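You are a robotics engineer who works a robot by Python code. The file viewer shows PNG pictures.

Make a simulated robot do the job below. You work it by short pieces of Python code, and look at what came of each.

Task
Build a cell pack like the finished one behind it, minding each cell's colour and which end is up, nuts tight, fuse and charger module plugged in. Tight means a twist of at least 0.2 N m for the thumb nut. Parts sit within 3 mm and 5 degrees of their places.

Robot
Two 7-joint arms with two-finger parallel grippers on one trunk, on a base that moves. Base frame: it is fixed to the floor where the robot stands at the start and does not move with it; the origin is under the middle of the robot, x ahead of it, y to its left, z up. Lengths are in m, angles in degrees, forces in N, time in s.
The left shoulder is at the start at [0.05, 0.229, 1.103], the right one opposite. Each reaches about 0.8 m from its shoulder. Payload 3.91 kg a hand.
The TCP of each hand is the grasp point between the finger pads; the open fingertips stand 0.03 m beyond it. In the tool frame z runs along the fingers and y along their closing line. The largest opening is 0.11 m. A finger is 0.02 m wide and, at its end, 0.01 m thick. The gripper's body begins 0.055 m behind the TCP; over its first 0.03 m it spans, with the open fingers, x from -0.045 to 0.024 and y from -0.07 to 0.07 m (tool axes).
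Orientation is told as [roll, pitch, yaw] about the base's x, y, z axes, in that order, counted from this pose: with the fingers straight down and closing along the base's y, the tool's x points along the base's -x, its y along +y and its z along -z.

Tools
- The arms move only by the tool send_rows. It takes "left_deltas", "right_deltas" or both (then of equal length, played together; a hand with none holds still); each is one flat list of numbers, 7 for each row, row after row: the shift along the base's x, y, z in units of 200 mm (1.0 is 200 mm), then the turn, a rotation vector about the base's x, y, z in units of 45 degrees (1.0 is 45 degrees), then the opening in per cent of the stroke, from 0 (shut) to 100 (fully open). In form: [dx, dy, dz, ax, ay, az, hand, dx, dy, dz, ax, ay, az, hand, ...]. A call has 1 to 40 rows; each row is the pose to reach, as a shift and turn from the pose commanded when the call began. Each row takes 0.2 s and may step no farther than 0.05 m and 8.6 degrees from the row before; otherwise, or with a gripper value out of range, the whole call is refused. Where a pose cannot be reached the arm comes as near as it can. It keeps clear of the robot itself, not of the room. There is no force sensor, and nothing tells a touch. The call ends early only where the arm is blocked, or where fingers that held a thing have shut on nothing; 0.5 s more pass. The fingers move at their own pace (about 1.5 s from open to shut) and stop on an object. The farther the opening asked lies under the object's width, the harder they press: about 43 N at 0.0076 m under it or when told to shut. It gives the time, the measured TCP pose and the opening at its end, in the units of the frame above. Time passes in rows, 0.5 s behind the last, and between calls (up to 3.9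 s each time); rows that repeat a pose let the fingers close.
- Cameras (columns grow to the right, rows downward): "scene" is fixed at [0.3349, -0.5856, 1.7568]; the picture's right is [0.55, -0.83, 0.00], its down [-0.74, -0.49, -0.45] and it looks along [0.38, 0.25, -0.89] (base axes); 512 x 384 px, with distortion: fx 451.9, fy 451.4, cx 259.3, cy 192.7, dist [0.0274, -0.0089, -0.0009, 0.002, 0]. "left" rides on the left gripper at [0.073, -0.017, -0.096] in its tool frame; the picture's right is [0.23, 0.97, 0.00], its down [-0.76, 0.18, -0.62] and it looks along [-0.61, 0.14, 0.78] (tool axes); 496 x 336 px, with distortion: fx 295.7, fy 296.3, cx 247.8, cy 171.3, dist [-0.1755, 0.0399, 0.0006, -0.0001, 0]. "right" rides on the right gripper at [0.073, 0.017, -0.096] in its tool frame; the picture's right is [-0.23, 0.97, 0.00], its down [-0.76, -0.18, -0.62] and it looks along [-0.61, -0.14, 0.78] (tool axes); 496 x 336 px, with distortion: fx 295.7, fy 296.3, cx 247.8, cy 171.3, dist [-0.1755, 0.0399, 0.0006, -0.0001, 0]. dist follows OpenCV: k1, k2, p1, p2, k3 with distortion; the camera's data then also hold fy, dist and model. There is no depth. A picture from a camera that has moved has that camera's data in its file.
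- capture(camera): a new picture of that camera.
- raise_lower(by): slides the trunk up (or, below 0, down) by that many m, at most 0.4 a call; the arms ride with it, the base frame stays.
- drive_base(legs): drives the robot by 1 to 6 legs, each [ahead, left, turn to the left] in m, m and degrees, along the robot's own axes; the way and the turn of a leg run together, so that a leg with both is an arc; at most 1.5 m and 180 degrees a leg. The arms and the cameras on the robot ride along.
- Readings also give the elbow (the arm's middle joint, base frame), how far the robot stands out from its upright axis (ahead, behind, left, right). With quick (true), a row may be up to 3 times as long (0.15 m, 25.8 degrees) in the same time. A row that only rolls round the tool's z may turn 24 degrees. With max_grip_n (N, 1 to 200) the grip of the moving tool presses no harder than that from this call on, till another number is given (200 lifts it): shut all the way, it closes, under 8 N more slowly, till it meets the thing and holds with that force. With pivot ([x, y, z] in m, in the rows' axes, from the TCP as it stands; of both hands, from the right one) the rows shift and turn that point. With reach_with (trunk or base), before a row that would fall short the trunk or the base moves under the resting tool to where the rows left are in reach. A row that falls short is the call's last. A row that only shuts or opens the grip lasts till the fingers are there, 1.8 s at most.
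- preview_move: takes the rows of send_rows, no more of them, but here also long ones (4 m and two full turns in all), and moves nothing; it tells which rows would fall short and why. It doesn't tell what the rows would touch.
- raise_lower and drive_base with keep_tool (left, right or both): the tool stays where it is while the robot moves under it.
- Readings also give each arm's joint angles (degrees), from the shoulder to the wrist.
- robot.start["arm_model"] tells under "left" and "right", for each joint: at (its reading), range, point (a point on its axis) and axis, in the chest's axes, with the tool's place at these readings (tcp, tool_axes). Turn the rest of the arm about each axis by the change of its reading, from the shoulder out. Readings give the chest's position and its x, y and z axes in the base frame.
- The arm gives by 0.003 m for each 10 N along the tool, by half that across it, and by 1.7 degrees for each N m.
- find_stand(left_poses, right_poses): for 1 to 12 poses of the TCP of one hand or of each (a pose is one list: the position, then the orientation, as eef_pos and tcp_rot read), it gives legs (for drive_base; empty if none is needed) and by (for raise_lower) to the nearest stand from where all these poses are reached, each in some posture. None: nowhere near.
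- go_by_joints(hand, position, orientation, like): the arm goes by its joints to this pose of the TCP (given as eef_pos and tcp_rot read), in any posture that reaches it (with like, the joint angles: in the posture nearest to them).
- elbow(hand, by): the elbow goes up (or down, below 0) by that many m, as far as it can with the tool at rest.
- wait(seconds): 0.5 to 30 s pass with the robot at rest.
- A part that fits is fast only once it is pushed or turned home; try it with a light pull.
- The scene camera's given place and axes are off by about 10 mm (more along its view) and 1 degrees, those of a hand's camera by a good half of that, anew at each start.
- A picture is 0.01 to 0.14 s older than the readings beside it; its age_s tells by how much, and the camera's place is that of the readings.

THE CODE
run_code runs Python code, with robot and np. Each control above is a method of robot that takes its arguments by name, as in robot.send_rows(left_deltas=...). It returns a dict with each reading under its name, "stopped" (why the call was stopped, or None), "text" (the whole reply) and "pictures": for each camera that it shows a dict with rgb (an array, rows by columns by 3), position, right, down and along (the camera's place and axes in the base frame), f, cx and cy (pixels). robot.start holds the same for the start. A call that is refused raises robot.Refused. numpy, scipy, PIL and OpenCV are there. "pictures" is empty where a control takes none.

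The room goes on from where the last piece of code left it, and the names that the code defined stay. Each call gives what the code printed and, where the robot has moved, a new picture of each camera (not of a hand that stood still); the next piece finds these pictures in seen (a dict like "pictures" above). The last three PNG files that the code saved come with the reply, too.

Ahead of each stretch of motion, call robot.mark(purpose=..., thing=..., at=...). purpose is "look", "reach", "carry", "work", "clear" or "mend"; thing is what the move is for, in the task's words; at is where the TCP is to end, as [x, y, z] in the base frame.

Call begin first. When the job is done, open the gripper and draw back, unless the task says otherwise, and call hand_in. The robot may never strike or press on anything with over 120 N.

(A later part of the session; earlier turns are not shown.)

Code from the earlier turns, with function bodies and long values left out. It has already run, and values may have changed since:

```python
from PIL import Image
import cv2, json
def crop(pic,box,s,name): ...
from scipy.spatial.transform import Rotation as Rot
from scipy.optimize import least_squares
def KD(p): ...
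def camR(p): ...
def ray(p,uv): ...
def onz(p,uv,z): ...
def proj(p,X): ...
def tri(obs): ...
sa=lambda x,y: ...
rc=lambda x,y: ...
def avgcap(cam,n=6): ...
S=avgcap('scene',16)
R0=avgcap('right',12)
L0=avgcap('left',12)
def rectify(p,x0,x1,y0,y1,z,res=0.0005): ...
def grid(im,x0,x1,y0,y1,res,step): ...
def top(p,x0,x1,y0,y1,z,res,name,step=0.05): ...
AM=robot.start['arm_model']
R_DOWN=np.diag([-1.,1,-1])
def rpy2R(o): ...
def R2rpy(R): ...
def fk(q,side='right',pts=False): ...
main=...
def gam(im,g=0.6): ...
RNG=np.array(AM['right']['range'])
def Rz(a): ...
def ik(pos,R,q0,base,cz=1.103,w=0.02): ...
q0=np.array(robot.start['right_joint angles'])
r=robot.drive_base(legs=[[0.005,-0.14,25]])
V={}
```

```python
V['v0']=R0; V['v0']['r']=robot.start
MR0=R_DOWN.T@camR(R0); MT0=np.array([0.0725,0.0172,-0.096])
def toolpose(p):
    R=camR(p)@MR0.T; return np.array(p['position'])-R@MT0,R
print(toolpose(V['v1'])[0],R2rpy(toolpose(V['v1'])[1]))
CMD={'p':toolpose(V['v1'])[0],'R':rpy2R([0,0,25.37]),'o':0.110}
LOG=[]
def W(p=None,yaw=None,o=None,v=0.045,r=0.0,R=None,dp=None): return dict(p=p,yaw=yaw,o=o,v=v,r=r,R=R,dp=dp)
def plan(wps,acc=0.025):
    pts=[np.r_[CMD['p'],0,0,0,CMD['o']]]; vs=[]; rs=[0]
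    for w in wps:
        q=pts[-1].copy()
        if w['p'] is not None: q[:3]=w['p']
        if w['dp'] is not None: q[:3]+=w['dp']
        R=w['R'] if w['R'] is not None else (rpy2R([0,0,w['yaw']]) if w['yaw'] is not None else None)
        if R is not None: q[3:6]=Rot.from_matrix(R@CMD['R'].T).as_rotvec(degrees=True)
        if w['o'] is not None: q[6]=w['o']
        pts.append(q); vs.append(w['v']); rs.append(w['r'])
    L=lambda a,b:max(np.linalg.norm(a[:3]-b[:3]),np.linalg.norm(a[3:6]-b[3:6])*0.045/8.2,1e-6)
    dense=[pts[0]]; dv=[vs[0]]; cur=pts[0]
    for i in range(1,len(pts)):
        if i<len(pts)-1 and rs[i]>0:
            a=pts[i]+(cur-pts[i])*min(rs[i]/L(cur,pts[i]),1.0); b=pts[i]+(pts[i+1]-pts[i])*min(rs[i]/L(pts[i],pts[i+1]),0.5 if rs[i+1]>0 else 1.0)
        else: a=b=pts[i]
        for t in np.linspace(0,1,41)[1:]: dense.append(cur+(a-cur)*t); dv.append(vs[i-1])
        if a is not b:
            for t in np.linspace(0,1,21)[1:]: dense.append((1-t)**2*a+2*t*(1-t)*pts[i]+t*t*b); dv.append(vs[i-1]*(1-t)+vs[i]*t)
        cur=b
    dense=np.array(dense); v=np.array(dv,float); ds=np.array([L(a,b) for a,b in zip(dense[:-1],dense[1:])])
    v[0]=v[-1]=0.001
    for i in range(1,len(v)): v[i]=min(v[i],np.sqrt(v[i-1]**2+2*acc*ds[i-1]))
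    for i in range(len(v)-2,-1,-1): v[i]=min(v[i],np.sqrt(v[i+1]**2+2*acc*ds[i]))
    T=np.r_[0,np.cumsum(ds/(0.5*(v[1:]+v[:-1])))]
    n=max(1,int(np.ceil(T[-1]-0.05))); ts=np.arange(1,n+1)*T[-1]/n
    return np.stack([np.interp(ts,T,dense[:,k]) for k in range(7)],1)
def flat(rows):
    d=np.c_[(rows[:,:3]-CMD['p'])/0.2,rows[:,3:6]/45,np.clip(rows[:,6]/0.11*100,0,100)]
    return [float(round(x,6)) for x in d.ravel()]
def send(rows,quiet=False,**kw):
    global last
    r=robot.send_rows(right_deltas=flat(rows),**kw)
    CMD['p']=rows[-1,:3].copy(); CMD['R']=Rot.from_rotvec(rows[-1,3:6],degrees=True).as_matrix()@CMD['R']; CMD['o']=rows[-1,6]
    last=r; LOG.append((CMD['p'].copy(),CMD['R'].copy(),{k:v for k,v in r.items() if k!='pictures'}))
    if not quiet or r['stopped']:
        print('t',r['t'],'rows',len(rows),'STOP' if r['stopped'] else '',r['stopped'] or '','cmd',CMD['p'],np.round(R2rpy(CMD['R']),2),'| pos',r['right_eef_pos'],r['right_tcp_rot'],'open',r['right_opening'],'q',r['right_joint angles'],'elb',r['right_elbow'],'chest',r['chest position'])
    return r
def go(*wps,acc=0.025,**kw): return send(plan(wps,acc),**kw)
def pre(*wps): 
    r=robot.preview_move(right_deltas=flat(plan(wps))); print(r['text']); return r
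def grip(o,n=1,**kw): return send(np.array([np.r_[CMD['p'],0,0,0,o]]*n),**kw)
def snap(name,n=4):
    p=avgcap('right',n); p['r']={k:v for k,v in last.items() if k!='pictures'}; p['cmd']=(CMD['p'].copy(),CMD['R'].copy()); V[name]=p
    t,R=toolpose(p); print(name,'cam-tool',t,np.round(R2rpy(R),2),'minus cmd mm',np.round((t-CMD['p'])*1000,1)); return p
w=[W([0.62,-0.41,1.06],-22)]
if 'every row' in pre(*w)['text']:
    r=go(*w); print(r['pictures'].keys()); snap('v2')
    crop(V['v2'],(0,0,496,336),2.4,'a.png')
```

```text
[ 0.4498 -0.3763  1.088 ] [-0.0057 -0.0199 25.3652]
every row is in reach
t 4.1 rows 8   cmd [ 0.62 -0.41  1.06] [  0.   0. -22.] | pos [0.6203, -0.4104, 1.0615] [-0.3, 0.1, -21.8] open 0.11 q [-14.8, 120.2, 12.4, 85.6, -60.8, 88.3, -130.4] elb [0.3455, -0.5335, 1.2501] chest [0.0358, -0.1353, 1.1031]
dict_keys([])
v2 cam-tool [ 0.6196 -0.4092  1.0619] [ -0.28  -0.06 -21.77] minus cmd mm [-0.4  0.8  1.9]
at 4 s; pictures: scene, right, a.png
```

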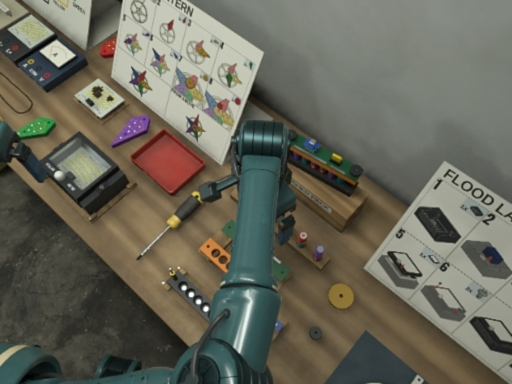

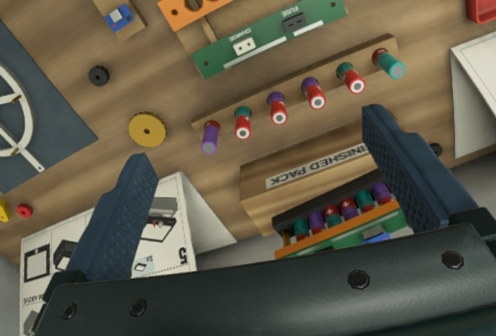

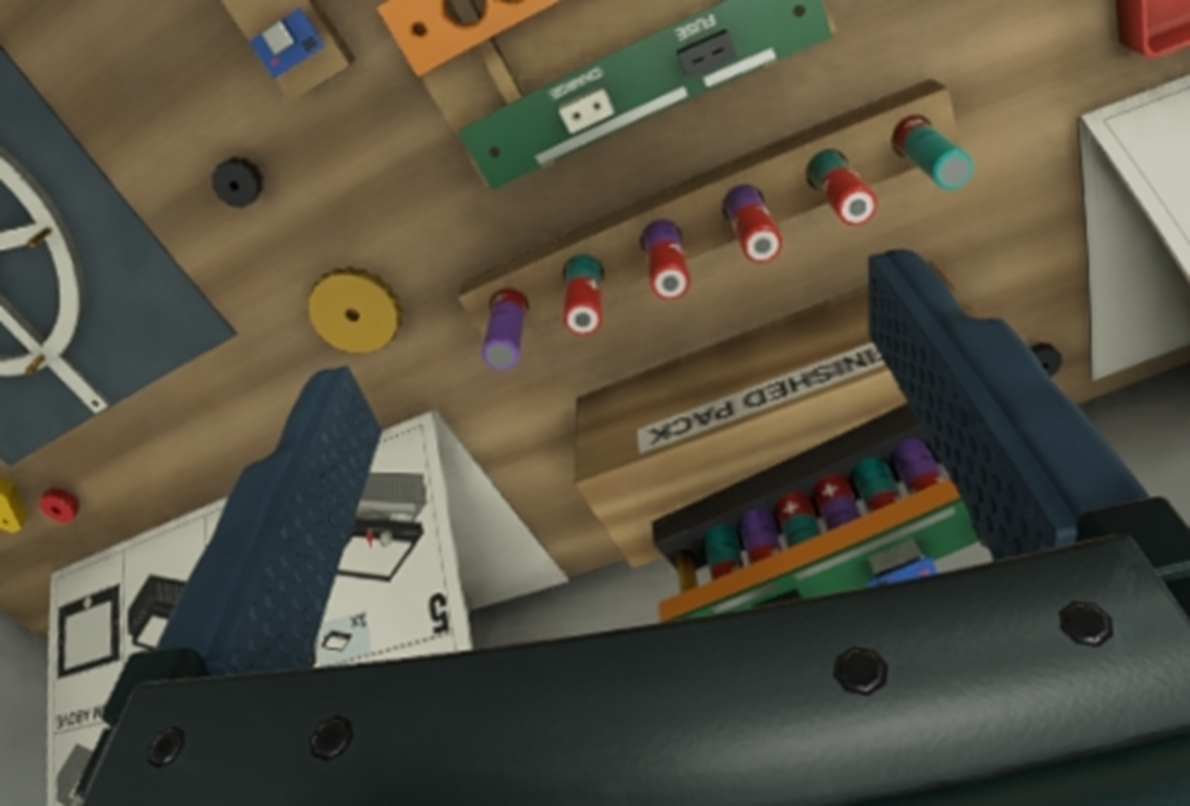

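```python
Image.fromarray(gam(V['v2']['rgb'],0.55)).crop((260,150,430,270)).rotate(180).resize((1190,840),Image.LANCZOS).save('b.png')
w=[W([0.678,-0.422,0.985],-98,o=0.04)]
if 'every row' in pre(*w)['text']:
    r=go(*w); snap('v3')
    crop(V['v3'],(0,0,496,336),2.4,'a.png')
```

```text
every row is in reach
t 6.7 rows 11   cmd [ 0.678 -0.422  0.985] [  0.   0. -98.] | pos [0.679, -0.424, 0.9846] [-0.1, 0.3, -97.9] open 0.0397 q [-33.6, 127.2, 7.6, 72.7, -49.6, 73.0, -66.3] elb [0.3941, -0.4882, 1.2493] chest [0.0357, -0.1354, 1.1032]
v3 cam-tool [ 0.6782 -0.4222  0.9853] [ -0.02   0.24 -97.98] minus cmd mm [ 0.2 -0.2  0.3]
at 7 s; pictures: scene, right, b.png, a.png
```

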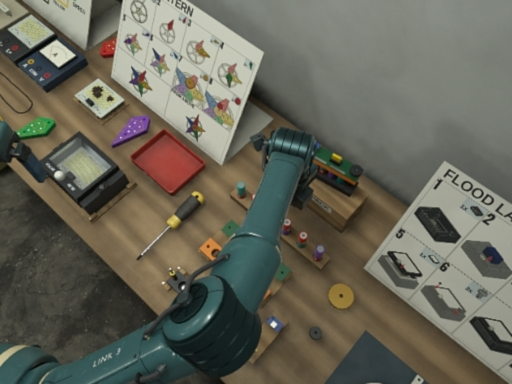

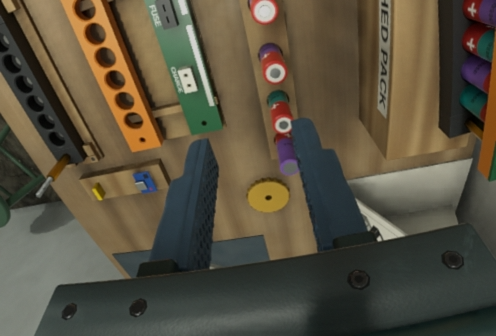

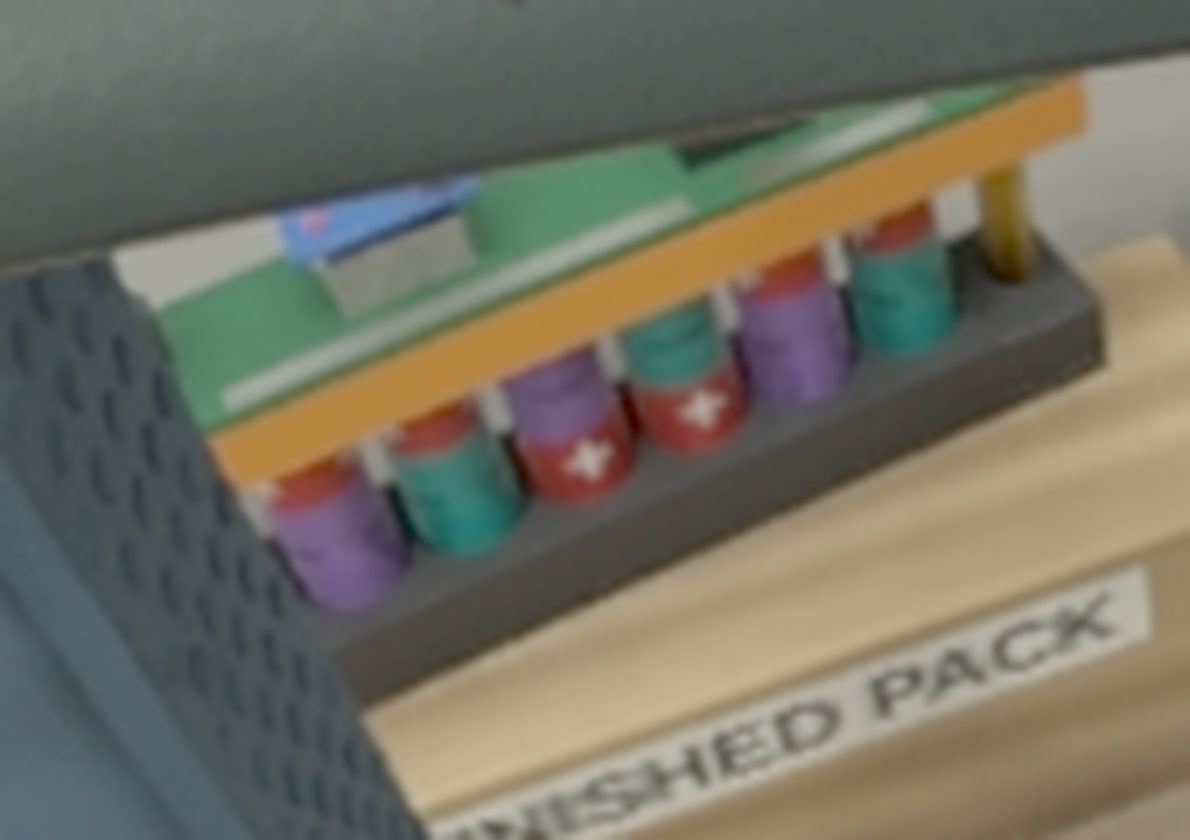

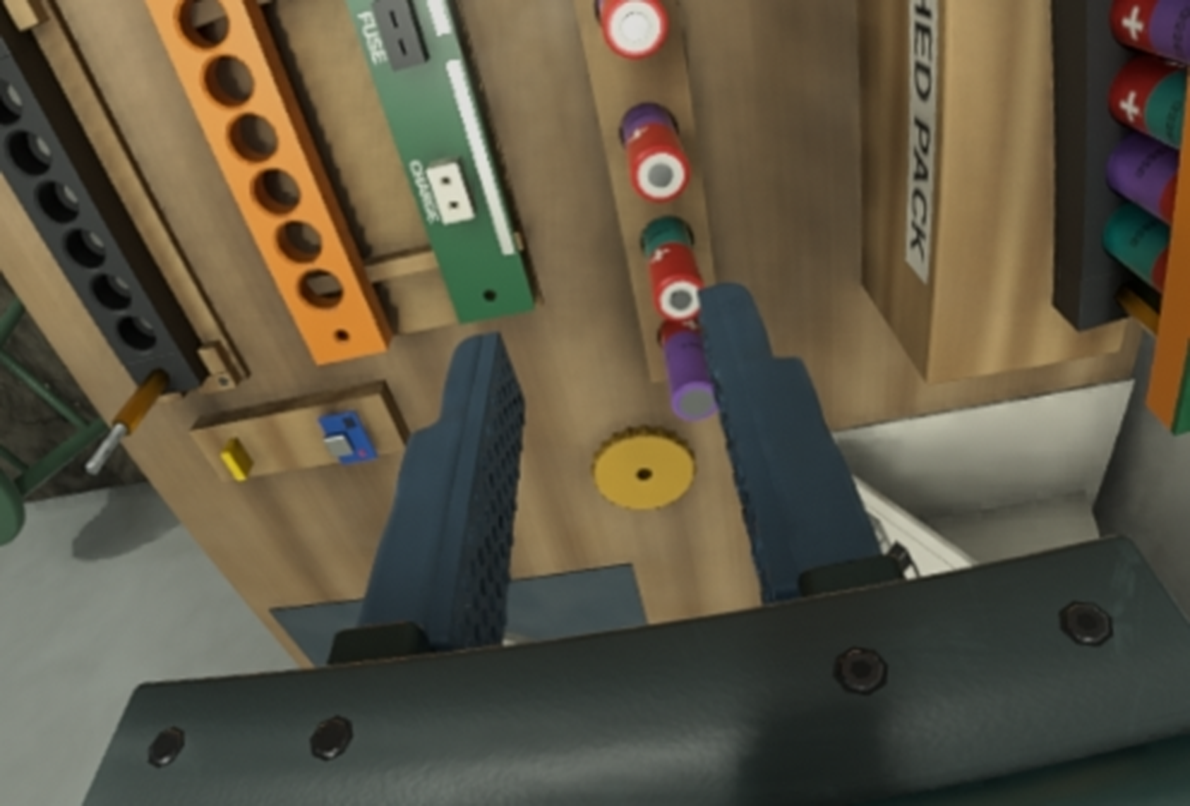

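```python
F={'v1':dict(gear=(200,324),nut1=(195,188),oh_r=(417,240),oh_l=(674,326),gh_r=(394,328),gh_l=(629,400),c2=(572,530),c3=(507,513),c4=(440,495),scr1=(452,11),scr2=(427,96),scr3=(793,149)),
'v0':dict(gear=(466,588),nut1=(433,515),oh_r=(604,502),oh_l=(819,489),gh_r=(608,552),gh_l=(804,540),red=(144,612)),
'v2':dict(gear=(352,315),nut1=(234,185),oh_r=(419,29),gh_r=(494,152),gh_l=(799,11),c2=(857,206),c3=(763,244),c4=(670,282),c5=(582,319),sk_r=(575,115),sk_l=(595,107),red=(57,508)),
'v3':dict(gear=(644,474),oh_r=(342,336),gh_r=(489,295),c4=(660,174),c5=(681,299),sk_l=(446,180),sk_r=(453,204))}
from scipy import ndimage as ndi
def blob(p,uv,sign=-1,rad=5,up=8):
    g=p['rgb'].astype(np.float32).mean(2)
    n=rad*up; o=np.arange(-n,n+1)/up
    X,Y=np.meshgrid(uv[0]+o,uv[1]+o)
    G=cv2.remap(g,X.astype(np.float32),Y.astype(np.float32),cv2.INTER_CUBIC)*sign
    rr=np.hypot(X-uv[0],Y-uv[1])
    i=np.unravel_index(np.argmax(np.where(rr<1.6,G,-1e9)),G.shape); pk=G[i]
    bg=min(np.median(G[(rr>a)&(rr<a+0.7)]) for a in np.arange(1.5,rad-0.6,0.5))
    th=bg+0.55*(pk-bg)
    lab,_=ndi.label(G>th); m=lab==lab[i]
    return np.array([X[m].mean(),Y[m].mean()]),np.sqrt(m.sum()/np.pi)/up
OBS={}
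for v,d in F.items():
    for k,(x,y) in d.items():
        uv=np.array([x,y])/2.4-0.5+0.5/2.4
        u2,s=blob(V[v],uv,1 if k.startswith('scr') else -1,rad=9 if (k[0]=='c' and v=='v3') else 6 if k[0]=='c' else 5)
        print(v,k,np.round(u2,2),np.round(u2-uv,2),round(s,1))
        OBS[(v,k)]=u2 if np.linalg.norm(u2-uv)<0.8 else uv
def cal_cam(p,m,dv=np.zeros(6)):
    t,R=toolpose(p); t=t+dv[:3]; R=Rot.from_rotvec(dv[3:]).as_matrix()@R
    Rc=R@Rot.from_rotvec(m[3:]).as_matrix()@MR0
    q=dict(p); q['position']=t+R@(MT0+m[:3]); q['right'],q['down'],q['along']=Rc.T; q['tool']=(t,R); return q
def bundle(OBS,sp=0.0005,sr=0.08,show=True,extra=None):
    vs=sorted({v for v,k in OBS}); ks=sorted({k for v,k in OBS if sum(1 for a,b in OBS if b==k)>1})
    X0=np.array([tri([(V[v],OBS[(v,k)]) for v in vs if (v,k) in OBS])[0] for k in ks])
    def f(x):
        m=x[:6]; dv=x[6:6+6*len(vs)].reshape(-1,6); X=x[6+6*len(vs):].reshape(-1,3); res=[]
        for i,v in enumerate(vs):
            c=cal_cam(V[v],m,dv[i]); idx=[j for j,k in enumerate(ks) if (v,k) in OBS]
            res.append(((proj(c,X[idx])-np.array([OBS[(v,ks[j])] for j in idx]))/0.2).ravel())
        res+= [m[:3]/0.006,m[3:]/0.01,(dv[:,:3]/sp).ravel(),(dv[:,3:]/np.radians(sr)).ravel()]
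        if extra: res.append(extra(m))
        return np.concatenate(res)
    s=least_squares(f,np.r_[np.zeros(6+6*len(vs)),X0.ravel()],x_scale=0.001,loss='soft_l1',f_scale=2)
    x=s.x; sd=np.sqrt(np.diag(np.linalg.inv(s.jac.T@s.jac)))
    dv=dict(zip(vs,x[6:6+6*len(vs)].reshape(-1,6))); X=dict(zip(ks,x[6+6*len(vs):].reshape(-1,3)))
    if show:
        print('cost',s.cost,len(s.fun)-len(x),'mount mm',x[:3]*1000,'+-',sd[:3]*1000,'deg',np.degrees(x[3:6]),'+-',np.degrees(sd[3:6]))
        for v in vs: print(v,np.round(dv[v][:3]*1000,2),np.round(np.degrees(dv[v][3:]),2))
        for k in ks: print(k,X[k],[ (v,np.round(proj(cal_cam(V[v],x[:6],dv[v]),X[k])-OBS[(v,k)],1).tolist()) for v in vs if (v,k) in OBS])
    return x[:6],dv,X
M,DV,PT=bundle(OBS)
M2,DV2,PT2=bundle(OBS,0.00005,0.01)
```

```text
v1 gear [ 83.07 134.69] [ 0.02 -0.01] 2.1
v1 nut1 [80.81 78.41] [-0.15  0.37] 1.4
v1 oh_r [173.55  99.66] [ 0.09 -0.05] 1.8
v1 oh_l [280.64 135.77] [0.1  0.23] 1.6
v1 gh_r [164.1  136.19] [ 0.22 -0.19] 1.3
v1 gh_l [261.85 166.64] [0.06 0.26] 1.2
v1 c2 [237.88 220.99] [-0.16  0.45] 1.6
v1 c3 [210.72 213.91] [-0.24  0.45] 1.6
v1 c4 [182.23 206.2 ] [-0.81  0.25] 1.6
v1 scr1 [187.79   4.25] [-0.25 -0.04] 1.9
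v1 scr2 [177.68  39.76] [0.05 0.05] 1.6
v1 scr3 [330.07  61.91] [-0.06  0.12] 1.7
v0 gear [194.34 244.87] [0.47 0.17] 1.3
v0 nut1 [180.24 214.62] [0.11 0.33] 1.1
v0 oh_r [251.4  208.92] [0.03 0.05] 1.3
v0 oh_l [340.79 203.37] [-0.17 -0.09] 1.2
v0 gh_r [253.13 230.01] [0.09 0.3 ] 0.9
v0 gh_l [334.55 224.72] [-0.16  0.01] 1.0
v0 red [ 59.42 255.83] [-0.29  1.12] 1.1
v2 gear [146.39 131.08] [0.02 0.12] 2.4
v2 nut1 [97.09 77.02] [-0.12  0.23] 1.6
v2 oh_r [174.17  11.92] [-0.13  0.12] 2.7
v2 gh_r [205.7   63.11] [0.16 0.07] 1.9
v2 gh_l [332.68   4.12] [ 0.05 -0.17] 2.3
v2 c2 [357.04  86.02] [0.25 0.48] 3.3
v2 c3 [317.39 101.99] [-0.23  0.62] 3.1
v2 c4 [278.94 117.68] [0.07 0.47] 3.1
v2 c5 [242.39 132.87] [0.18 0.24] 2.9
v2 sk_r [239.89  47.83] [0.6 0.2] 1.2
v2 sk_l [248.32  43.79] [ 0.7  -0.51] 1.2
v2 red [ 22.82 212.31] [-0.64  0.94] 1.4
v3 gear [268.01 197.26] [-0.04  0.06] 2.5
v3 oh_r [142.02 139.33] [-0.18 -0.38] 2.3
v3 gh_r [203.6  122.78] [0.14 0.15] 2.1
v3 c4 [275.02  72.83] [0.31 0.62] 4.9
v3 c5 [283.2  124.56] [-0.26  0.27] 4.3
v3 sk_l [185.37  74.84] [-0.17  0.13] 1.4
v3 sk_r [188.66  84.93] [0.2  0.22] 1.3
cost 10.759746669250333 31 mount mm [ 8.3831 -2.3546  0.0106] +- [0.9727 1.0071 5.9972] deg [-0.9186 -0.0755  0.0538] +- [0.141  0.1242 0.16  ]
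v0 [ 0.12  0.08 -0.11] [ 0.01 -0.01  0.  ]
v1 [-0.12 -0.15  0.34] [-0.04 -0.01  0.01]
v2 [0.05 0.02 0.03] [ 0.05  0.01 -0.04]
v3 [-0.05  0.04 -0.25] [-0.03 -0.    0.03]
c2 [ 0.712  -0.3344  0.8706] [('v1', [0.2, 0.0]), ('v2', [-0.1, 0.1])]
c3 [ 0.7049 -0.3785  0.8703] [('v1', [0.1, -0.0]), ('v2', [-0.1, 0.0])]
c4 [ 0.6986 -0.4227  0.8684] [('v1', [-0.5, -0.0]), ('v2', [0.1, 0.1]), ('v3', [-0.1, -0.1])]
c5 [ 0.6912 -0.467   0.8682] [('v2', [-0.0, 0.0]), ('v3', [-0.0, -0.0])]
gear [ 0.6395 -0.5933  0.8095] [('v0', [-0.0, 0.0]), ('v1', [-0.0, 0.0]), ('v2', [0.0, -0.1]), ('v3', [0.0, 0.0])]
gh_l [ 0.6394 -0.3112  0.8174] [('v0', [-0.0, 0.1]), ('v1', [-0.0, -0.1]), ('v2', [0.0, 0.0])]
gh_r [ 0.6139 -0.4646  0.8172] [('v0', [0.1, 0.0]), ('v1', [-0.0, 0.1]), ('v2', [-0.2, -0.1]), ('v3', [0.1, -0.1])]
nut1 [ 0.5448 -0.5854  0.8133] [('v0', [0.1, -0.1]), ('v1', [-0.0, -0.0]), ('v2', [-0.0, 0.1])]
oh_l [ 0.574  -0.3002  0.8264] [('v0', [-0.1, -0.0]), ('v1', [0.1, 0.0])]
oh_r [ 0.5488 -0.4536  0.8255] [('v0', [0.0, -0.1]), ('v1', [-0.0, 0.0]), ('v2', [-0.0, 0.1]), ('v3', [-0.1, -0.0])]
red [ 0.6112 -0.9172  0.8112] [('v0', [-0.0, 0.0]), ('v2', [0.0, -0.0])]
sk_l [ 0.6227 -0.4109  0.8253] [('v2', [0.2, -0.2]), ('v3', [0.1, 0.2])]
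sk_r [ 0.6211 -0.4204  0.8254] [('v2', [0.0, -0.0]), ('v3', [0.0, 0.0])]
cost 14.592510327217102 31 mount mm [ 8.5285 -2.0658 -0.8778] +- [0.3562 0.5108 5.9901] deg [-0.8971  0.0021  0.0612] +- [0.0889 0.0671 0.0418]
v0 [-0.    0.01 -0.  ] [ 0. -0.  0.]
v1 [-0.   -0.01  0.01] [-0. -0. -0.]
v2 [ 0.01  0.01 -0.01] [ 0. -0. -0.]
v3 [-0.01 -0.   -0.  ] [-0.  0.  0.]
c2 [ 0.7121 -0.3341  0.8701] [('v1', [0.3, 0.0]), ('v2', [-0.1, 0.1])]
c3 [ 0.7051 -0.3783  0.8698] [('v1', [0.1, -0.0]), ('v2', [-0.1, 0.1])]
c4 [ 0.6989 -0.4228  0.8679] [('v1', [-0.6, -0.0]), ('v2', [0.0, 0.2]), ('v3', [-0.2, -0.2])]
c5 [ 0.6914 -0.4673  0.8679] [('v2', [-0.1, 0.1]), ('v3', [-0.1, -0.1])]
gear [ 0.6394 -0.5937  0.8092] [('v0', [-0.0, -0.0]), ('v1', [-0.1, 0.0]), ('v2', [0.1, -0.1]), ('v3', [0.0, 0.0])]
gh_l [ 0.639  -0.311   0.8173] [('v0', [0.1, 0.1]), ('v1', [0.0, -0.1]), ('v2', [-0.0, 0.0])]
gh_r [ 0.6137 -0.4647  0.8169] [('v0', [0.1, -0.0]), ('v1', [-0.1, 0.1]), ('v2', [-0.1, -0.1]), ('v3', [0.0, -0.0])]
nut1 [ 0.5444 -0.5857  0.8134] [('v0', [0.1, -0.1]), ('v1', [-0.2, 0.0]), ('v2', [0.0, -0.0])]
oh_l [ 0.5736 -0.3     0.8264] [('v0', [-0.1, -0.0]), ('v1', [0.1, 0.0])]
oh_r [ 0.5484 -0.4536  0.8255] [('v0', [0.1, -0.1]), ('v1', [-0.1, -0.0]), ('v2', [0.1, 0.1]), ('v3', [-0.1, 0.1])]
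red [ 0.6111 -0.9183  0.8114] [('v0', [-0.1, 0.1]), ('v2', [0.1, -0.1])]
sk_l [ 0.6225 -0.4108  0.8247] [('v2', [0.3, -0.3]), ('v3', [0.2, 0.2])]
sk_r [ 0.6208 -0.4204  0.8248] [('v2', [0.1, -0.1]), ('v3', [0.0, 0.1])]
at 7 s; pictures: none, as the robot has not moved
```

```python
def zoom(p,c,h,s,pts=None,g=0.7,lines=None,ticks=10,hw=None):
    hw=hw or h
    x0,y0=int(round(c[0]-hw)),int(round(c[1]-h)); 
    A=np.array([[s,0,-x0*s],[0,s,-y0*s]],float)
    im=cv2.warpAffine(gam(p['rgb'],g),A,(int(2*hw*s),int(2*h*s)),flags=cv2.INTER_CUBIC)
    for x in range(x0,x0+2*hw):
        if x%ticks==0: cv2.line(im,(int((x-x0)*s),0),(int((x-x0)*s),6),(255,255,0),1); cv2.putText(im,str(x),(int((x-x0)*s)-10,18),0,0.35,(255,255,0),1)
    for y in range(y0,y0+2*h):
        if y%ticks==0: cv2.line(im,(0,int((y-y0)*s)),(6,int((y-y0)*s)),(255,255,0),1); cv2.putText(im,str(y),(8,int((y-y0)*s)+4),0,0.35,(255,255,0),1)
    cols=[(0,255,0),(255,0,255),(0,255,255),(255,255,0),(255,255,255),(255,80,0)]
    if pts is not None:
        for i,pp in enumerate(pts):
            for u in np.atleast_2d(pp):
                if np.all(np.abs(u)<2000): cv2.circle(im,(int(round((u[0]-x0)*s)),int(round((u[1]-y0)*s))),1,cols[i%6],-1)
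    return im
def tile(ims,n,name):
    h=max(i.shape[0] for i in ims); w=max(i.shape[1] for i in ims); rows=(len(ims)+n-1)//n
    out=np.zeros((rows*h,n*w,3),np.uint8)
    for k,i in enumerate(ims): out[k//n*h:k//n*h+i.shape[0],k%n*w:k%n*w+i.shape[1]]=i
    Image.fromarray(out).save(name)
tile([zoom(V['v2'],(135,175),30,9),zoom(V['v2'],(390,125),30,9),zoom(V['v3'],(195,160),30,9),zoom(V['v3'],(310,140),30,9)],2,'a.png')
```

```text
at 7 s; pictures: a.png
```

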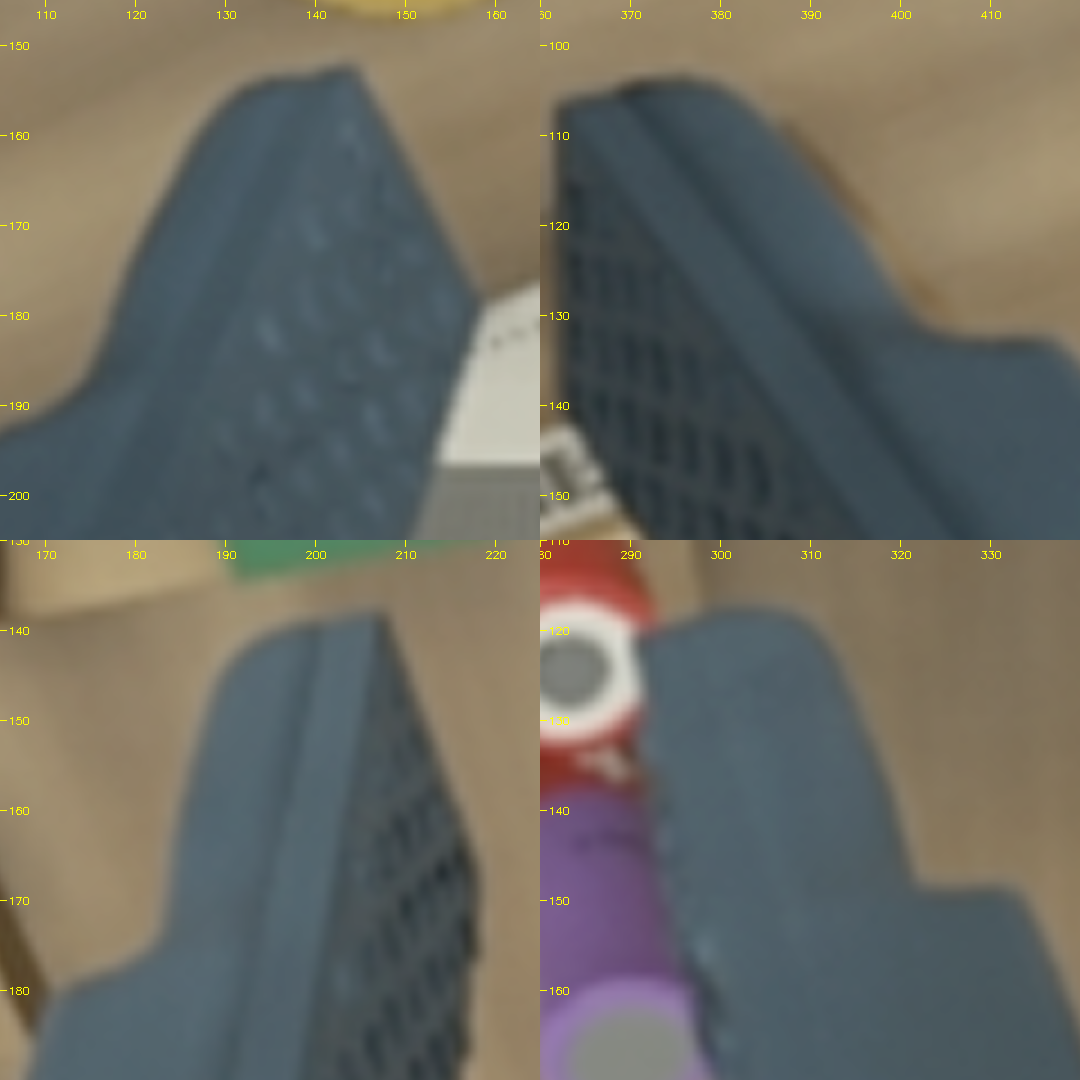

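```python
def toolcam(m):
    q=dict(R0); Rc=Rot.from_rotvec(m[3:]).as_matrix()@MR0; q['position']=MT0+m[:3]; q['right'],q['down'],q['along']=Rc.T; return q
FO=[(+1,-0.055,(144.3,151.8)),(-1,-0.055,(158.6,179)),(+1,0.055,(361.6,106.3)),(-1,0.055,(362.3,140.5)),(+1,-0.01985,(207.5,137.5)),(-1,-0.01985,(218.3,167)),(+1,0.01985,(290.7,120.3))]
def ff(x,m):
    c=toolcam(m); return np.concatenate([proj(c,[x[0]+s*x[3],x[1]+y+np.sign(y)*x[4],x[2]])-uv for s,y,uv in FO])
for m in (M,M2):
    s=least_squares(ff,[0,0,0.03,0.01,0],args=(m,),x_scale=0.001); print(s.x*1000,s.fun)
    s=least_squares(lambda x:ff(np.r_[x,0],m),[0,0,0.03,0.01],x_scale=0.001); print(s.x*1000,s.fun)
```

```text
[-0.9468  0.2655 30.4392  9.7131  1.2118] [-0.0594  0.098   0.3053  0.4855  0.1593 -0.1005 -0.2959 -1.0831 -0.0916  0.225   0.1497  0.5465 -0.1188 -0.113 ]
[ 1.128   0.5416 27.2321  9.471 ] [-0.5954  0.2157 -0.1975  0.595   0.4062 -0.1536 -0.0661 -1.1187  1.0423 -0.0287  1.216   0.3424 -1.724   0.2072]
[-0.6249  0.4932 29.6516  9.7058  1.2119] [-0.0451  0.0841  0.2991  0.4773  0.1573 -0.0923 -0.2774 -1.0699 -0.0945  0.2204  0.1391  0.5469 -0.129  -0.1092]
[ 1.4455  0.7708 26.4418  9.4638] [-0.581   0.2018 -0.2037  0.5867  0.4042 -0.1454 -0.0476 -1.1057  1.0392 -0.0331  1.2054  0.3429 -1.7343  0.211 ]
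at 7 s; pictures: none, as the robot has not moved
```

```python
def fextra(m):
    best=None
    x=np.array([0.0097,0.0012])
    g=lambda x:np.r_[ff(np.r_[0,0,0.03,x],m)/0.5,(x[0]-0.0098)/0.0005]
    r0=g(x); J=np.stack([(g(x+d)-r0)/1e-4 for d in np.eye(2)*1e-4],1)
    x=x-np.linalg.lstsq(J,r0,rcond=None)[0]; fextra.x=x
    return g(x)
M,DV,PT=bundle(OBS,0.0001,0.02,extra=fextra); print(fextra.x)
C=lambda v:cal_cam(V[v],M)
u24=lambda x,y:np.array([x,y])/2.4-0.5+0.5/2.4
def T24(**kw): return tri([(C(v),u24(*uv)) for v,uv in kw.items()])
print('stud_r',T24(v0=(598,463),v1=(445,101),v3=(92,468)))
print('stud_l',T24(v0=(869,444),v1=(780,231)))
print('mat corner',T24(v0=(372,569),v1=(92,256),v2=(237,333),v3=(633,563)))
print('plinth bottom r',T24(v2=(577,398),v3=(862,287)))
print('plinth top r',T24(v2=(577,484),v3=(928,381)))
print('rack top corner',T24(v2=(474,322),v3=(652,381)))
print('c6',T24(v2=(501,354),v3=(695,401)),'c1',T24(v2=(953,170),v1=(634,546)))
tile([zoom(V['v1'],(255,50),48,7,hw=85),zoom(V['v0'],(300,165),35,7,hw=85)],1,'a.png')
tile([zoom(V['v3'],(70,110),105,5,hw=70),zoom(V['v3'],(275,95),95,5,hw=45)],2,'b.png')
```

```text
cost 19.122356554614353 46 mount mm [ 8.8167 -2.8789  0.0699] +- [0.3678 0.1904 0.4134] deg [-0.9866 -0.0322 -0.0085] +- [0.0533 0.0743 0.0504]
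v0 [ 0.   -0.01 -0.  ] [-0. -0. -0.]
v1 [-0.01 -0.02  0.04] [-0.01 -0.    0.  ]
v2 [ 0.02  0.09 -0.03] [ 0.03 -0.   -0.01]
v3 [-0.01 -0.05  0.  ] [-0.01  0.    0.  ]
c2 [ 0.7118 -0.3341  0.8696] [('v1', [0.3, 0.0]), ('v2', [-0.1, 0.1])]
c3 [ 0.7048 -0.3782  0.8692] [('v1', [0.1, -0.0]), ('v2', [-0.1, 0.1])]
c4 [ 0.6985 -0.4226  0.8673] [('v1', [-0.5, -0.0]), ('v2', [0.1, 0.1]), ('v3', [-0.1, -0.1])]
c5 [ 0.6911 -0.4671  0.8672] [('v2', [-0.0, 0.1]), ('v3', [-0.0, -0.0])]
gear [ 0.6394 -0.5934  0.8085] [('v0', [-0.1, 0.0]), ('v1', [-0.2, 0.1]), ('v2', [0.1, -0.1]), ('v3', [-0.0, -0.0])]
gh_l [ 0.6387 -0.311   0.8168] [('v0', [-0.0, 0.1]), ('v1', [0.1, -0.1]), ('v2', [0.0, 0.0])]
gh_r [ 0.6135 -0.4646  0.8162] [('v0', [0.0, 0.0]), ('v1', [-0.0, 0.1]), ('v2', [-0.1, -0.1]), ('v3', [0.1, -0.0])]
nut1 [ 0.5445 -0.5855  0.8125] [('v0', [0.1, -0.0]), ('v1', [-0.1, 0.0]), ('v2', [0.0, -0.0])]
oh_l [ 0.5736 -0.3     0.8257] [('v0', [-0.2, -0.0]), ('v1', [0.1, 0.0])]
oh_r [ 0.5483 -0.4536  0.8248] [('v0', [0.0, -0.1]), ('v1', [-0.0, -0.0]), ('v2', [0.1, 0.1]), ('v3', [-0.0, 0.1])]
red [ 0.6116 -0.9179  0.8099] [('v0', [-0.1, 0.1]), ('v2', [0.0, -0.1])]
sk_l [ 0.6223 -0.4107  0.8241] [('v2', [0.3, -0.3]), ('v3', [0.2, 0.3])]
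sk_r [ 0.6206 -0.4203  0.8242] [('v2', [0.1, -0.1]), ('v3', [0.1, 0.1])]
[0.0097 0.001 ]
stud_r (array([ 0.4531, -0.4377,  0.8882]), [array([-0.2, -0.2]), array([0. , 0.5]), array([-0.3, -0. ])])
stud_l (array([ 0.4795, -0.2832,  0.8865]), [array([0., 0.]), array([-0., -0.])])
mat corner (array([ 0.607 , -0.6692,  0.799 ]), [array([ 0.3, -0.2]), array([-0.8,  0.2]), array([0. , 0.4]), array([-0.4, -0.4])])
plinth bottom r (array([ 0.7669, -0.5259,  0.8037]), [array([-0.1,  0.4]), array([-0.4, -0.4])])
plinth top r (array([ 0.7688, -0.5263,  0.8779]), [array([ 0. , -0.1]), array([0.1, 0.1])])
rack top corner (array([ 0.6687, -0.517 ,  0.8447]), [array([ 1.6, -3. ]), array([2.4, 3.4])])
c6 (array([ 0.6836, -0.5109,  0.8676]), [array([ 0. , -0.1]), array([0.1, 0.1])]) c1 (array([ 0.72  , -0.2899,  0.868 ]), [array([-0.2,  0.1]), array([0.1, 0. ])])
at 7 s; pictures: a.png, b.png
```

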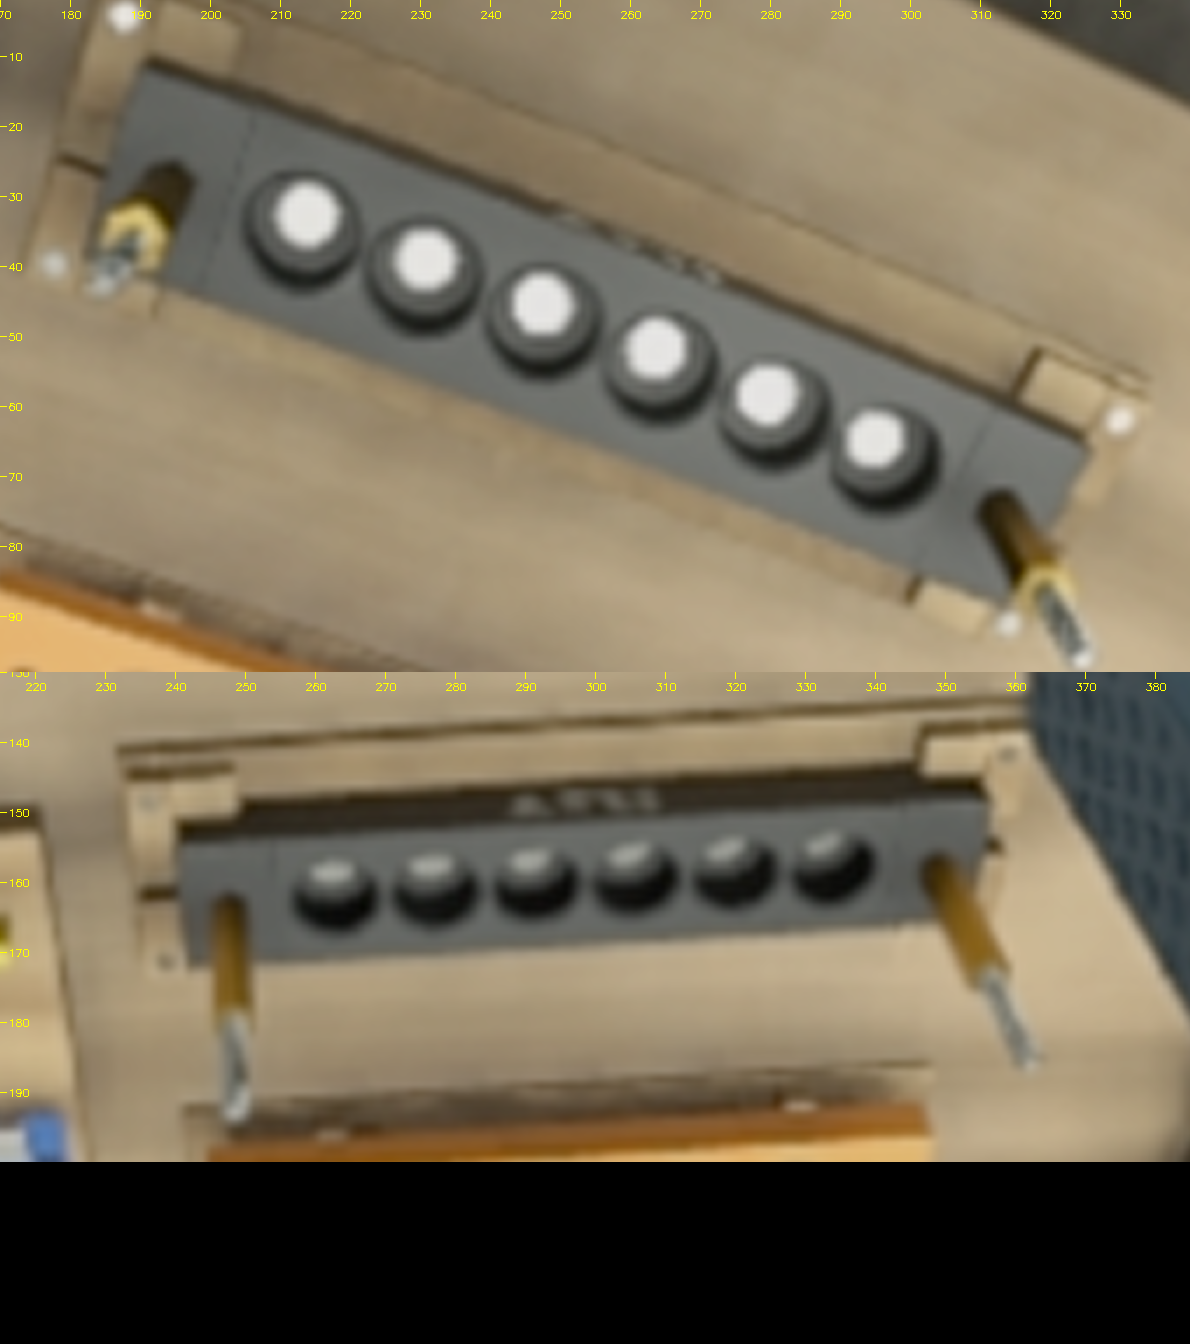

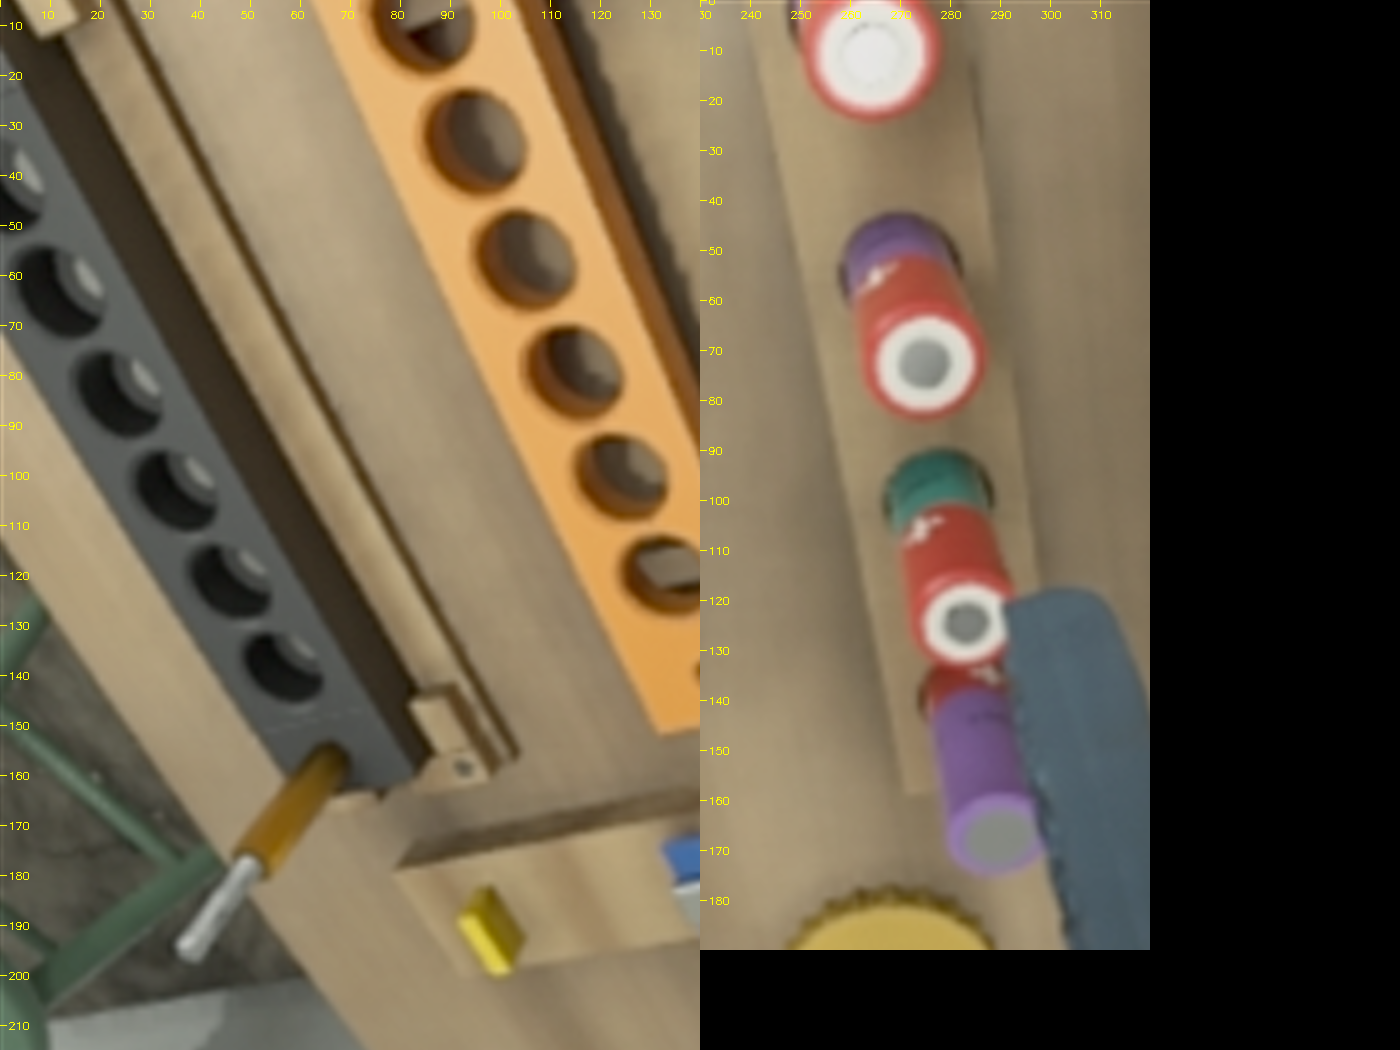

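```python
def circ(c,r,n=24,a0=0,a1=360,R=np.eye(3)):
    a=np.radians(np.linspace(a0,a1,n,endpoint=(a1-a0)<360)); 
    return np.array(c)+r*np.c_[np.cos(a),np.sin(a),0*a]@R.T, np.c_[-np.sin(a),np.cos(a),0*a]@R.T
def seg(a,b,n=12):
    a=np.array(a,float);b=np.array(b,float); t=np.linspace(0,1,n)[:,None]; return a+(b-a)*t,np.tile((b-a)/np.linalg.norm(b-a),(n,1))
def cat(L): return np.vstack([l[0] for l in L]),np.vstack([l[1] for l in L])
def edges(c,X,Tn,rng,minmag=4):
    uv=proj(c,X); t=proj(c,X+Tn*1e-4)-uv; t/=np.linalg.norm(t,axis=1)[:,None]; nrm=np.c_[-t[:,1],t[:,0]]
    s=np.arange(-rng-0.75,rng+0.76,0.125); Q=(uv[:,None]+nrm[:,None]*s[None,:,None]).astype(np.float32)
    I=cv2.remap(c['rgb'].astype(np.float32),Q[...,0],Q[...,1],cv2.INTER_CUBIC)
    g=np.linalg.norm(I[:,12:]-I[:,:-12],axis=2); ss=s[6:-6]
    j=g.argmax(1); mag=g.max(1); w=np.clip(g-0.8*mag[:,None],0,None)*(np.abs(ss[None]-ss[j][:,None])<1)+1e-12
    off=(w*ss).sum(1)/w.sum(1)
    h,wd=c['rgb'].shape[:2]
    ok=(mag>minmag)&(j>0)&(j<len(ss)-1)&(uv[:,0]>2)&(uv[:,0]<wd-3)&(uv[:,1]>2)&(uv[:,1]<h-3)
    return uv+nrm*off[:,None],nrm,ok
def efit(cams,model,x0,rngs=(3,2,1.5,1.2),prior=None,masks=None,show=True,minmag=4):
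    x=np.array(x0,float)
    for rg in rngs:
        E=[]
        for i,c in enumerate(cams):
            X,Tn=model(x,c); e,n,ok=edges(c,X,Tn,rg,minmag)
            if masks and masks[i] is not None: ok&=masks[i](X,proj(c,X))
            E.append((e,n,ok))
        def f(y):
            res=[((proj(c,model(y,c)[0])-e)*n).sum(1)[ok]/0.3 for c,(e,n,ok) in zip(cams,E)]
            if prior is not None: res.append((y-np.array(x0))/np.array(prior))
            return np.concatenate(res)
        s=least_squares(f,x,loss='cauchy',f_scale=1.0 if rg<2 else 2.0,x_scale='jac'); x=s.x
    sd=np.sqrt(np.diag(np.linalg.pinv(s.jac.T@s.jac)))
    if show: print('fit',np.round(x,5).tolist(),'sd',np.round(sd,5).tolist(),'n',[int(e[2].sum()) for e in E],'medres px',round(np.median(np.abs(s.fun))*0.3,2))
    efit.E=E
    return x
def holes_model(x,c):
    B=Rz(x[3]); return cat([circ(x[:3]+B@[0,(2.5-i)*x[4],0],x[5]) for i in range(6)])
for k,(a,b,c_) in {'h6':((262.8,161.7),(213.2,35),(57,138.3)),'h1':((334,158),(296.5,67.3),None)}.items():
    print(k,tri([(C(v),u) for v,u in zip(('v0','v1','v3'),(a,b,c_)) if u]))
print('brass top r',tri([(C('v0'),(248.3,179.5)),(C('v1'),(189.3,35.3)),(C('v3'),(50.5,177))]))
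print('brass top l',tri([(C('v0'),(356,173.5)),(C('v1'),(319,86.5))]))
print('tip r',tri([(C('v0'),(248.7,192.7)),(C('v1'),(184.6,42.3)),(C('v3'),(38,195.3))]))
print('tip l',tri([(C('v0'),(362,185.3)),(C('v1'),(324.5,96))]))
cs=[C(v) for v in('v0','v1','v3')]
H=efit(cs,holes_model,[0.4663,-0.3604,0.82,-9.4,0.022,0.0097])
def over(c,model,x,h=None,s=6,hw=None,extra=[]):
    uv=proj(c,model(x,c)[0]); ok=(uv[:,0]>0)&(uv[:,0]<c['rgb'].shape[1])&(uv[:,1]>0)&(uv[:,1]<c['rgb'].shape[0]); u=uv[ok]
    lo,hi=u.min(0),u.max(0)
    return zoom(c,(lo+hi)/2,h or int((hi[1]-lo[1])/2+10),s,[uv]+extra,hw=hw or h or int((hi[0]-lo[0])/2+10))
tile([over(c,holes_model,H,s=5) for c in cs],2,'a.png')
# contact discs give the hole depth
for i,uv in enumerate([(295,64.6),(279.7,58.3),(263.7,51.7),(247.5,45.3),(230.8,39),(213.8,32.5)]):
    u,s=blob(V['v1'],np.array(uv),1,8); ctr=H[:3]+Rz(H[3])@[0,(2.5-i)*H[4],0]
    zs=np.linspace(0.795,0.825,61); e=[np.linalg.norm((onz(C('v1'),u,z)-ctr)[:2]) for z in zs]; print(i,zs[np.argmin(e)],round(min(e),5))
cm=lambda x,c:circ(x[:3],x[3],24,170,370)
efit([C('v3')],cm,np.r_[PT['c4'],0.009],prior=[1,1,1e-5,1])
cm=lambda x,c:circ(x[:3],x[3],24)
for k in('c2','c3','c4','c5'): efit([C('v3'),C('v2'),C('v1')],cm,np.r_[PT[k],0.007],rngs=(1.5,1.2,1))
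```

```text
h6 (array([ 0.4568, -0.4151,  0.8213]), [array([-0. ,  0.2]), array([-0.1, -0.2]), array([-0.1, -0.3])])
h1 (array([ 0.4741, -0.307 ,  0.8232]), [array([-0.2, -0. ]), array([0.2, 0.1])])
brass top r (array([ 0.4527, -0.4377,  0.8612]), [array([-0.1, -0.2]), array([0.1, 0.3]), array([-0. ,  0.1])])
brass top l (array([ 0.4787, -0.2844,  0.8624]), [array([-0.2, -0. ]), array([0.2, 0.1])])
tip r (array([ 0.4532, -0.438 ,  0.8887]), [array([-0.3, -0. ]), array([0.1, 0.2]), array([-0.2, -0.1])])
tip l (array([ 0.4791, -0.2837,  0.888 ]), [array([-0.2, -0. ]), array([0.2, 0.1])])
fit [0.46623, -0.3607, 0.82239, -9.51566, 0.02194, 0.00959] sd [5e-05, 5e-05, 7e-05, 0.07878, 3e-05, 4e-05] n [136, 114, 121] medres px 0.19
0 0.8085 0.0001
1 0.8085 8e-05
2 0.808 0.00014
3 0.8085 0.00026
4 0.809 0.00029
5 0.809 0.00029
fit [0.69864, -0.42264, 0.86725, 0.00719] sd [6e-05, 0.00012, 1e-05, 8e-05] n [24] medres px 0.03
fit [0.7119, -0.33417, 0.86911, 0.00721] sd [0.00057, 0.00015, 0.00094, 8e-05] n [0, 24, 24] medres px 0.15
fit [0.70587, -0.3784, 0.86672, 0.00724] sd [8e-05, 7e-05, 0.00023, 5e-05] n [19, 24, 23] medres px 0.13
fit [0.69862, -0.4229, 0.86668, 0.00719] sd [7e-05, 9e-05, 0.0002, 4e-05] n [24, 24, 24] medres px 0.1
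fit [0.69114, -0.46723, 0.86696, 0.00717] sd [0.0001, 0.00015, 0.00027, 6e-05] n [21, 24, 23] medres px 0.14
at 7 s; pictures: a.png
```

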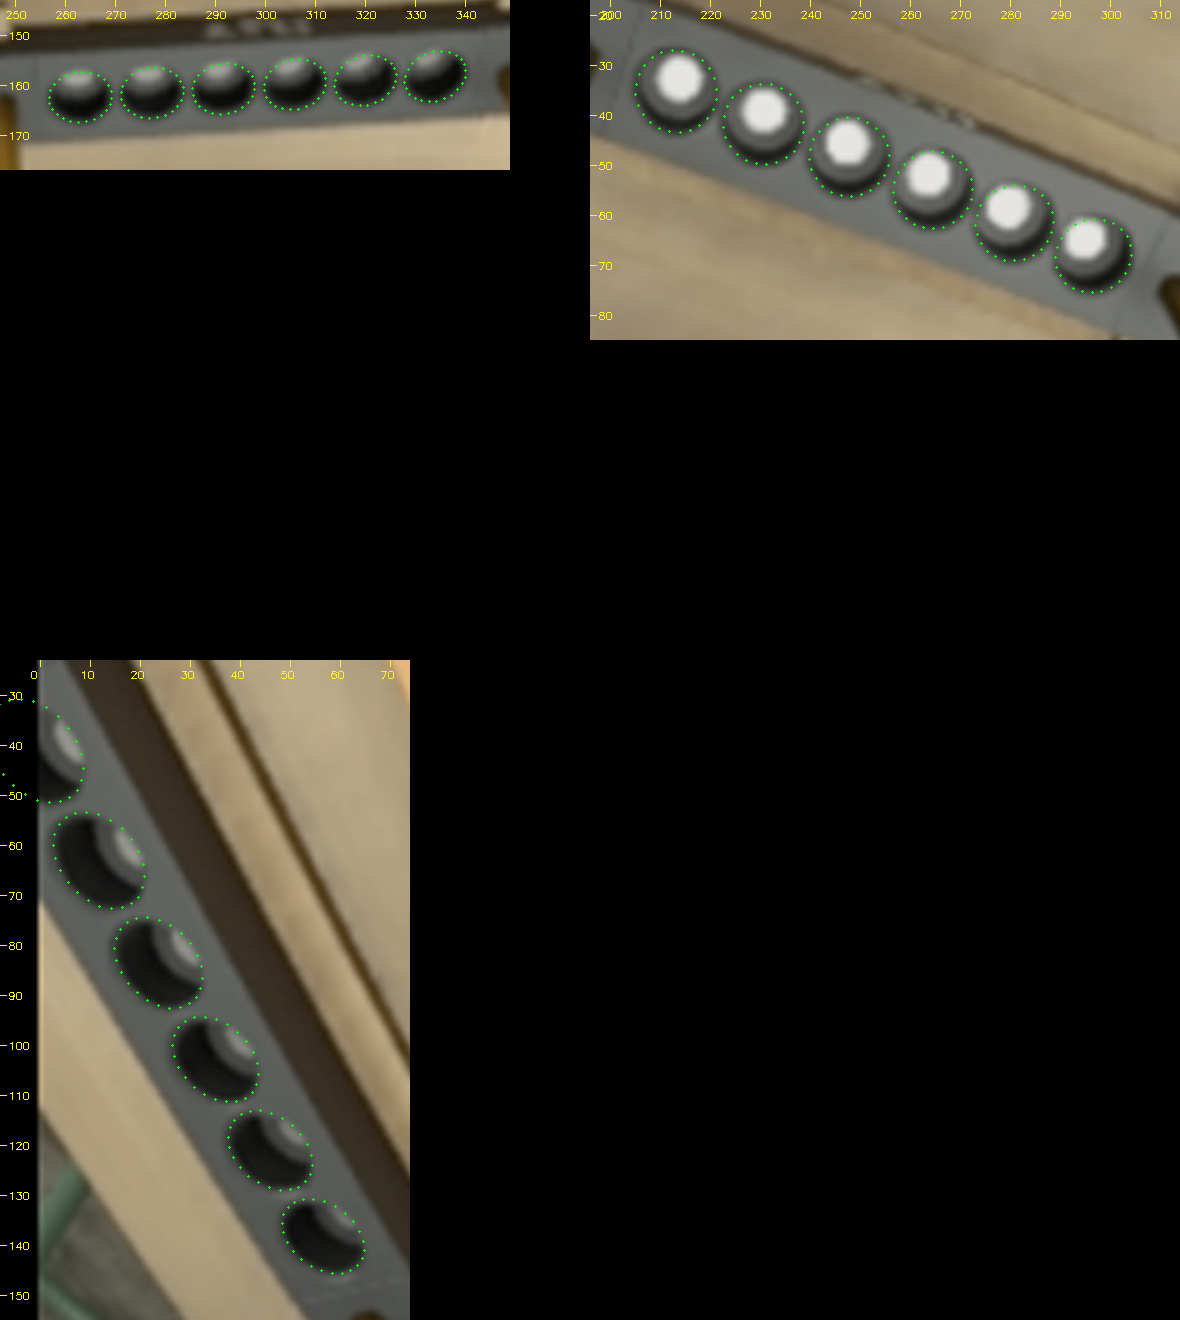

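```python
YAW=-99.5
CELL={1:[0.7203,-0.2897],2:[0.7130,-0.3339],3:[0.7058,-0.3784],4:[0.6986,-0.4228],5:[0.6911,-0.4672],6:[0.6837,-0.5113]}
ZG=0.872
c=CELL[4]
robot.mark(purpose='reach',thing='purple cell',at=[*c,ZG])
go(W([*c,0.925],YAW,r=0.03),W([*c,ZG],v=0.03))
p=snap('g4'); crop(p,(0,0,496,336),2.4,'a.png')
```

```text
t 8.1 rows 5   cmd [ 0.6986 -0.4228  0.872 ] [  0.    0.  -99.5] | pos [0.6992, -0.4248, 0.8712] [-0.3, 0.0, -99.2] open 0.0397 q [-54.9, 127.1, 13.3, 66.1, -46.6, 60.8, -68.4] elb [0.4343, -0.4692, 1.1971] chest [0.0358, -0.1354, 1.1032]
g4 cam-tool [ 0.6986 -0.4241  0.8713] [ -0.33   0.04 -99.33] minus cmd mm [ 0.  -1.3 -0.7]
at 8 s; pictures: scene, right, a.png
```

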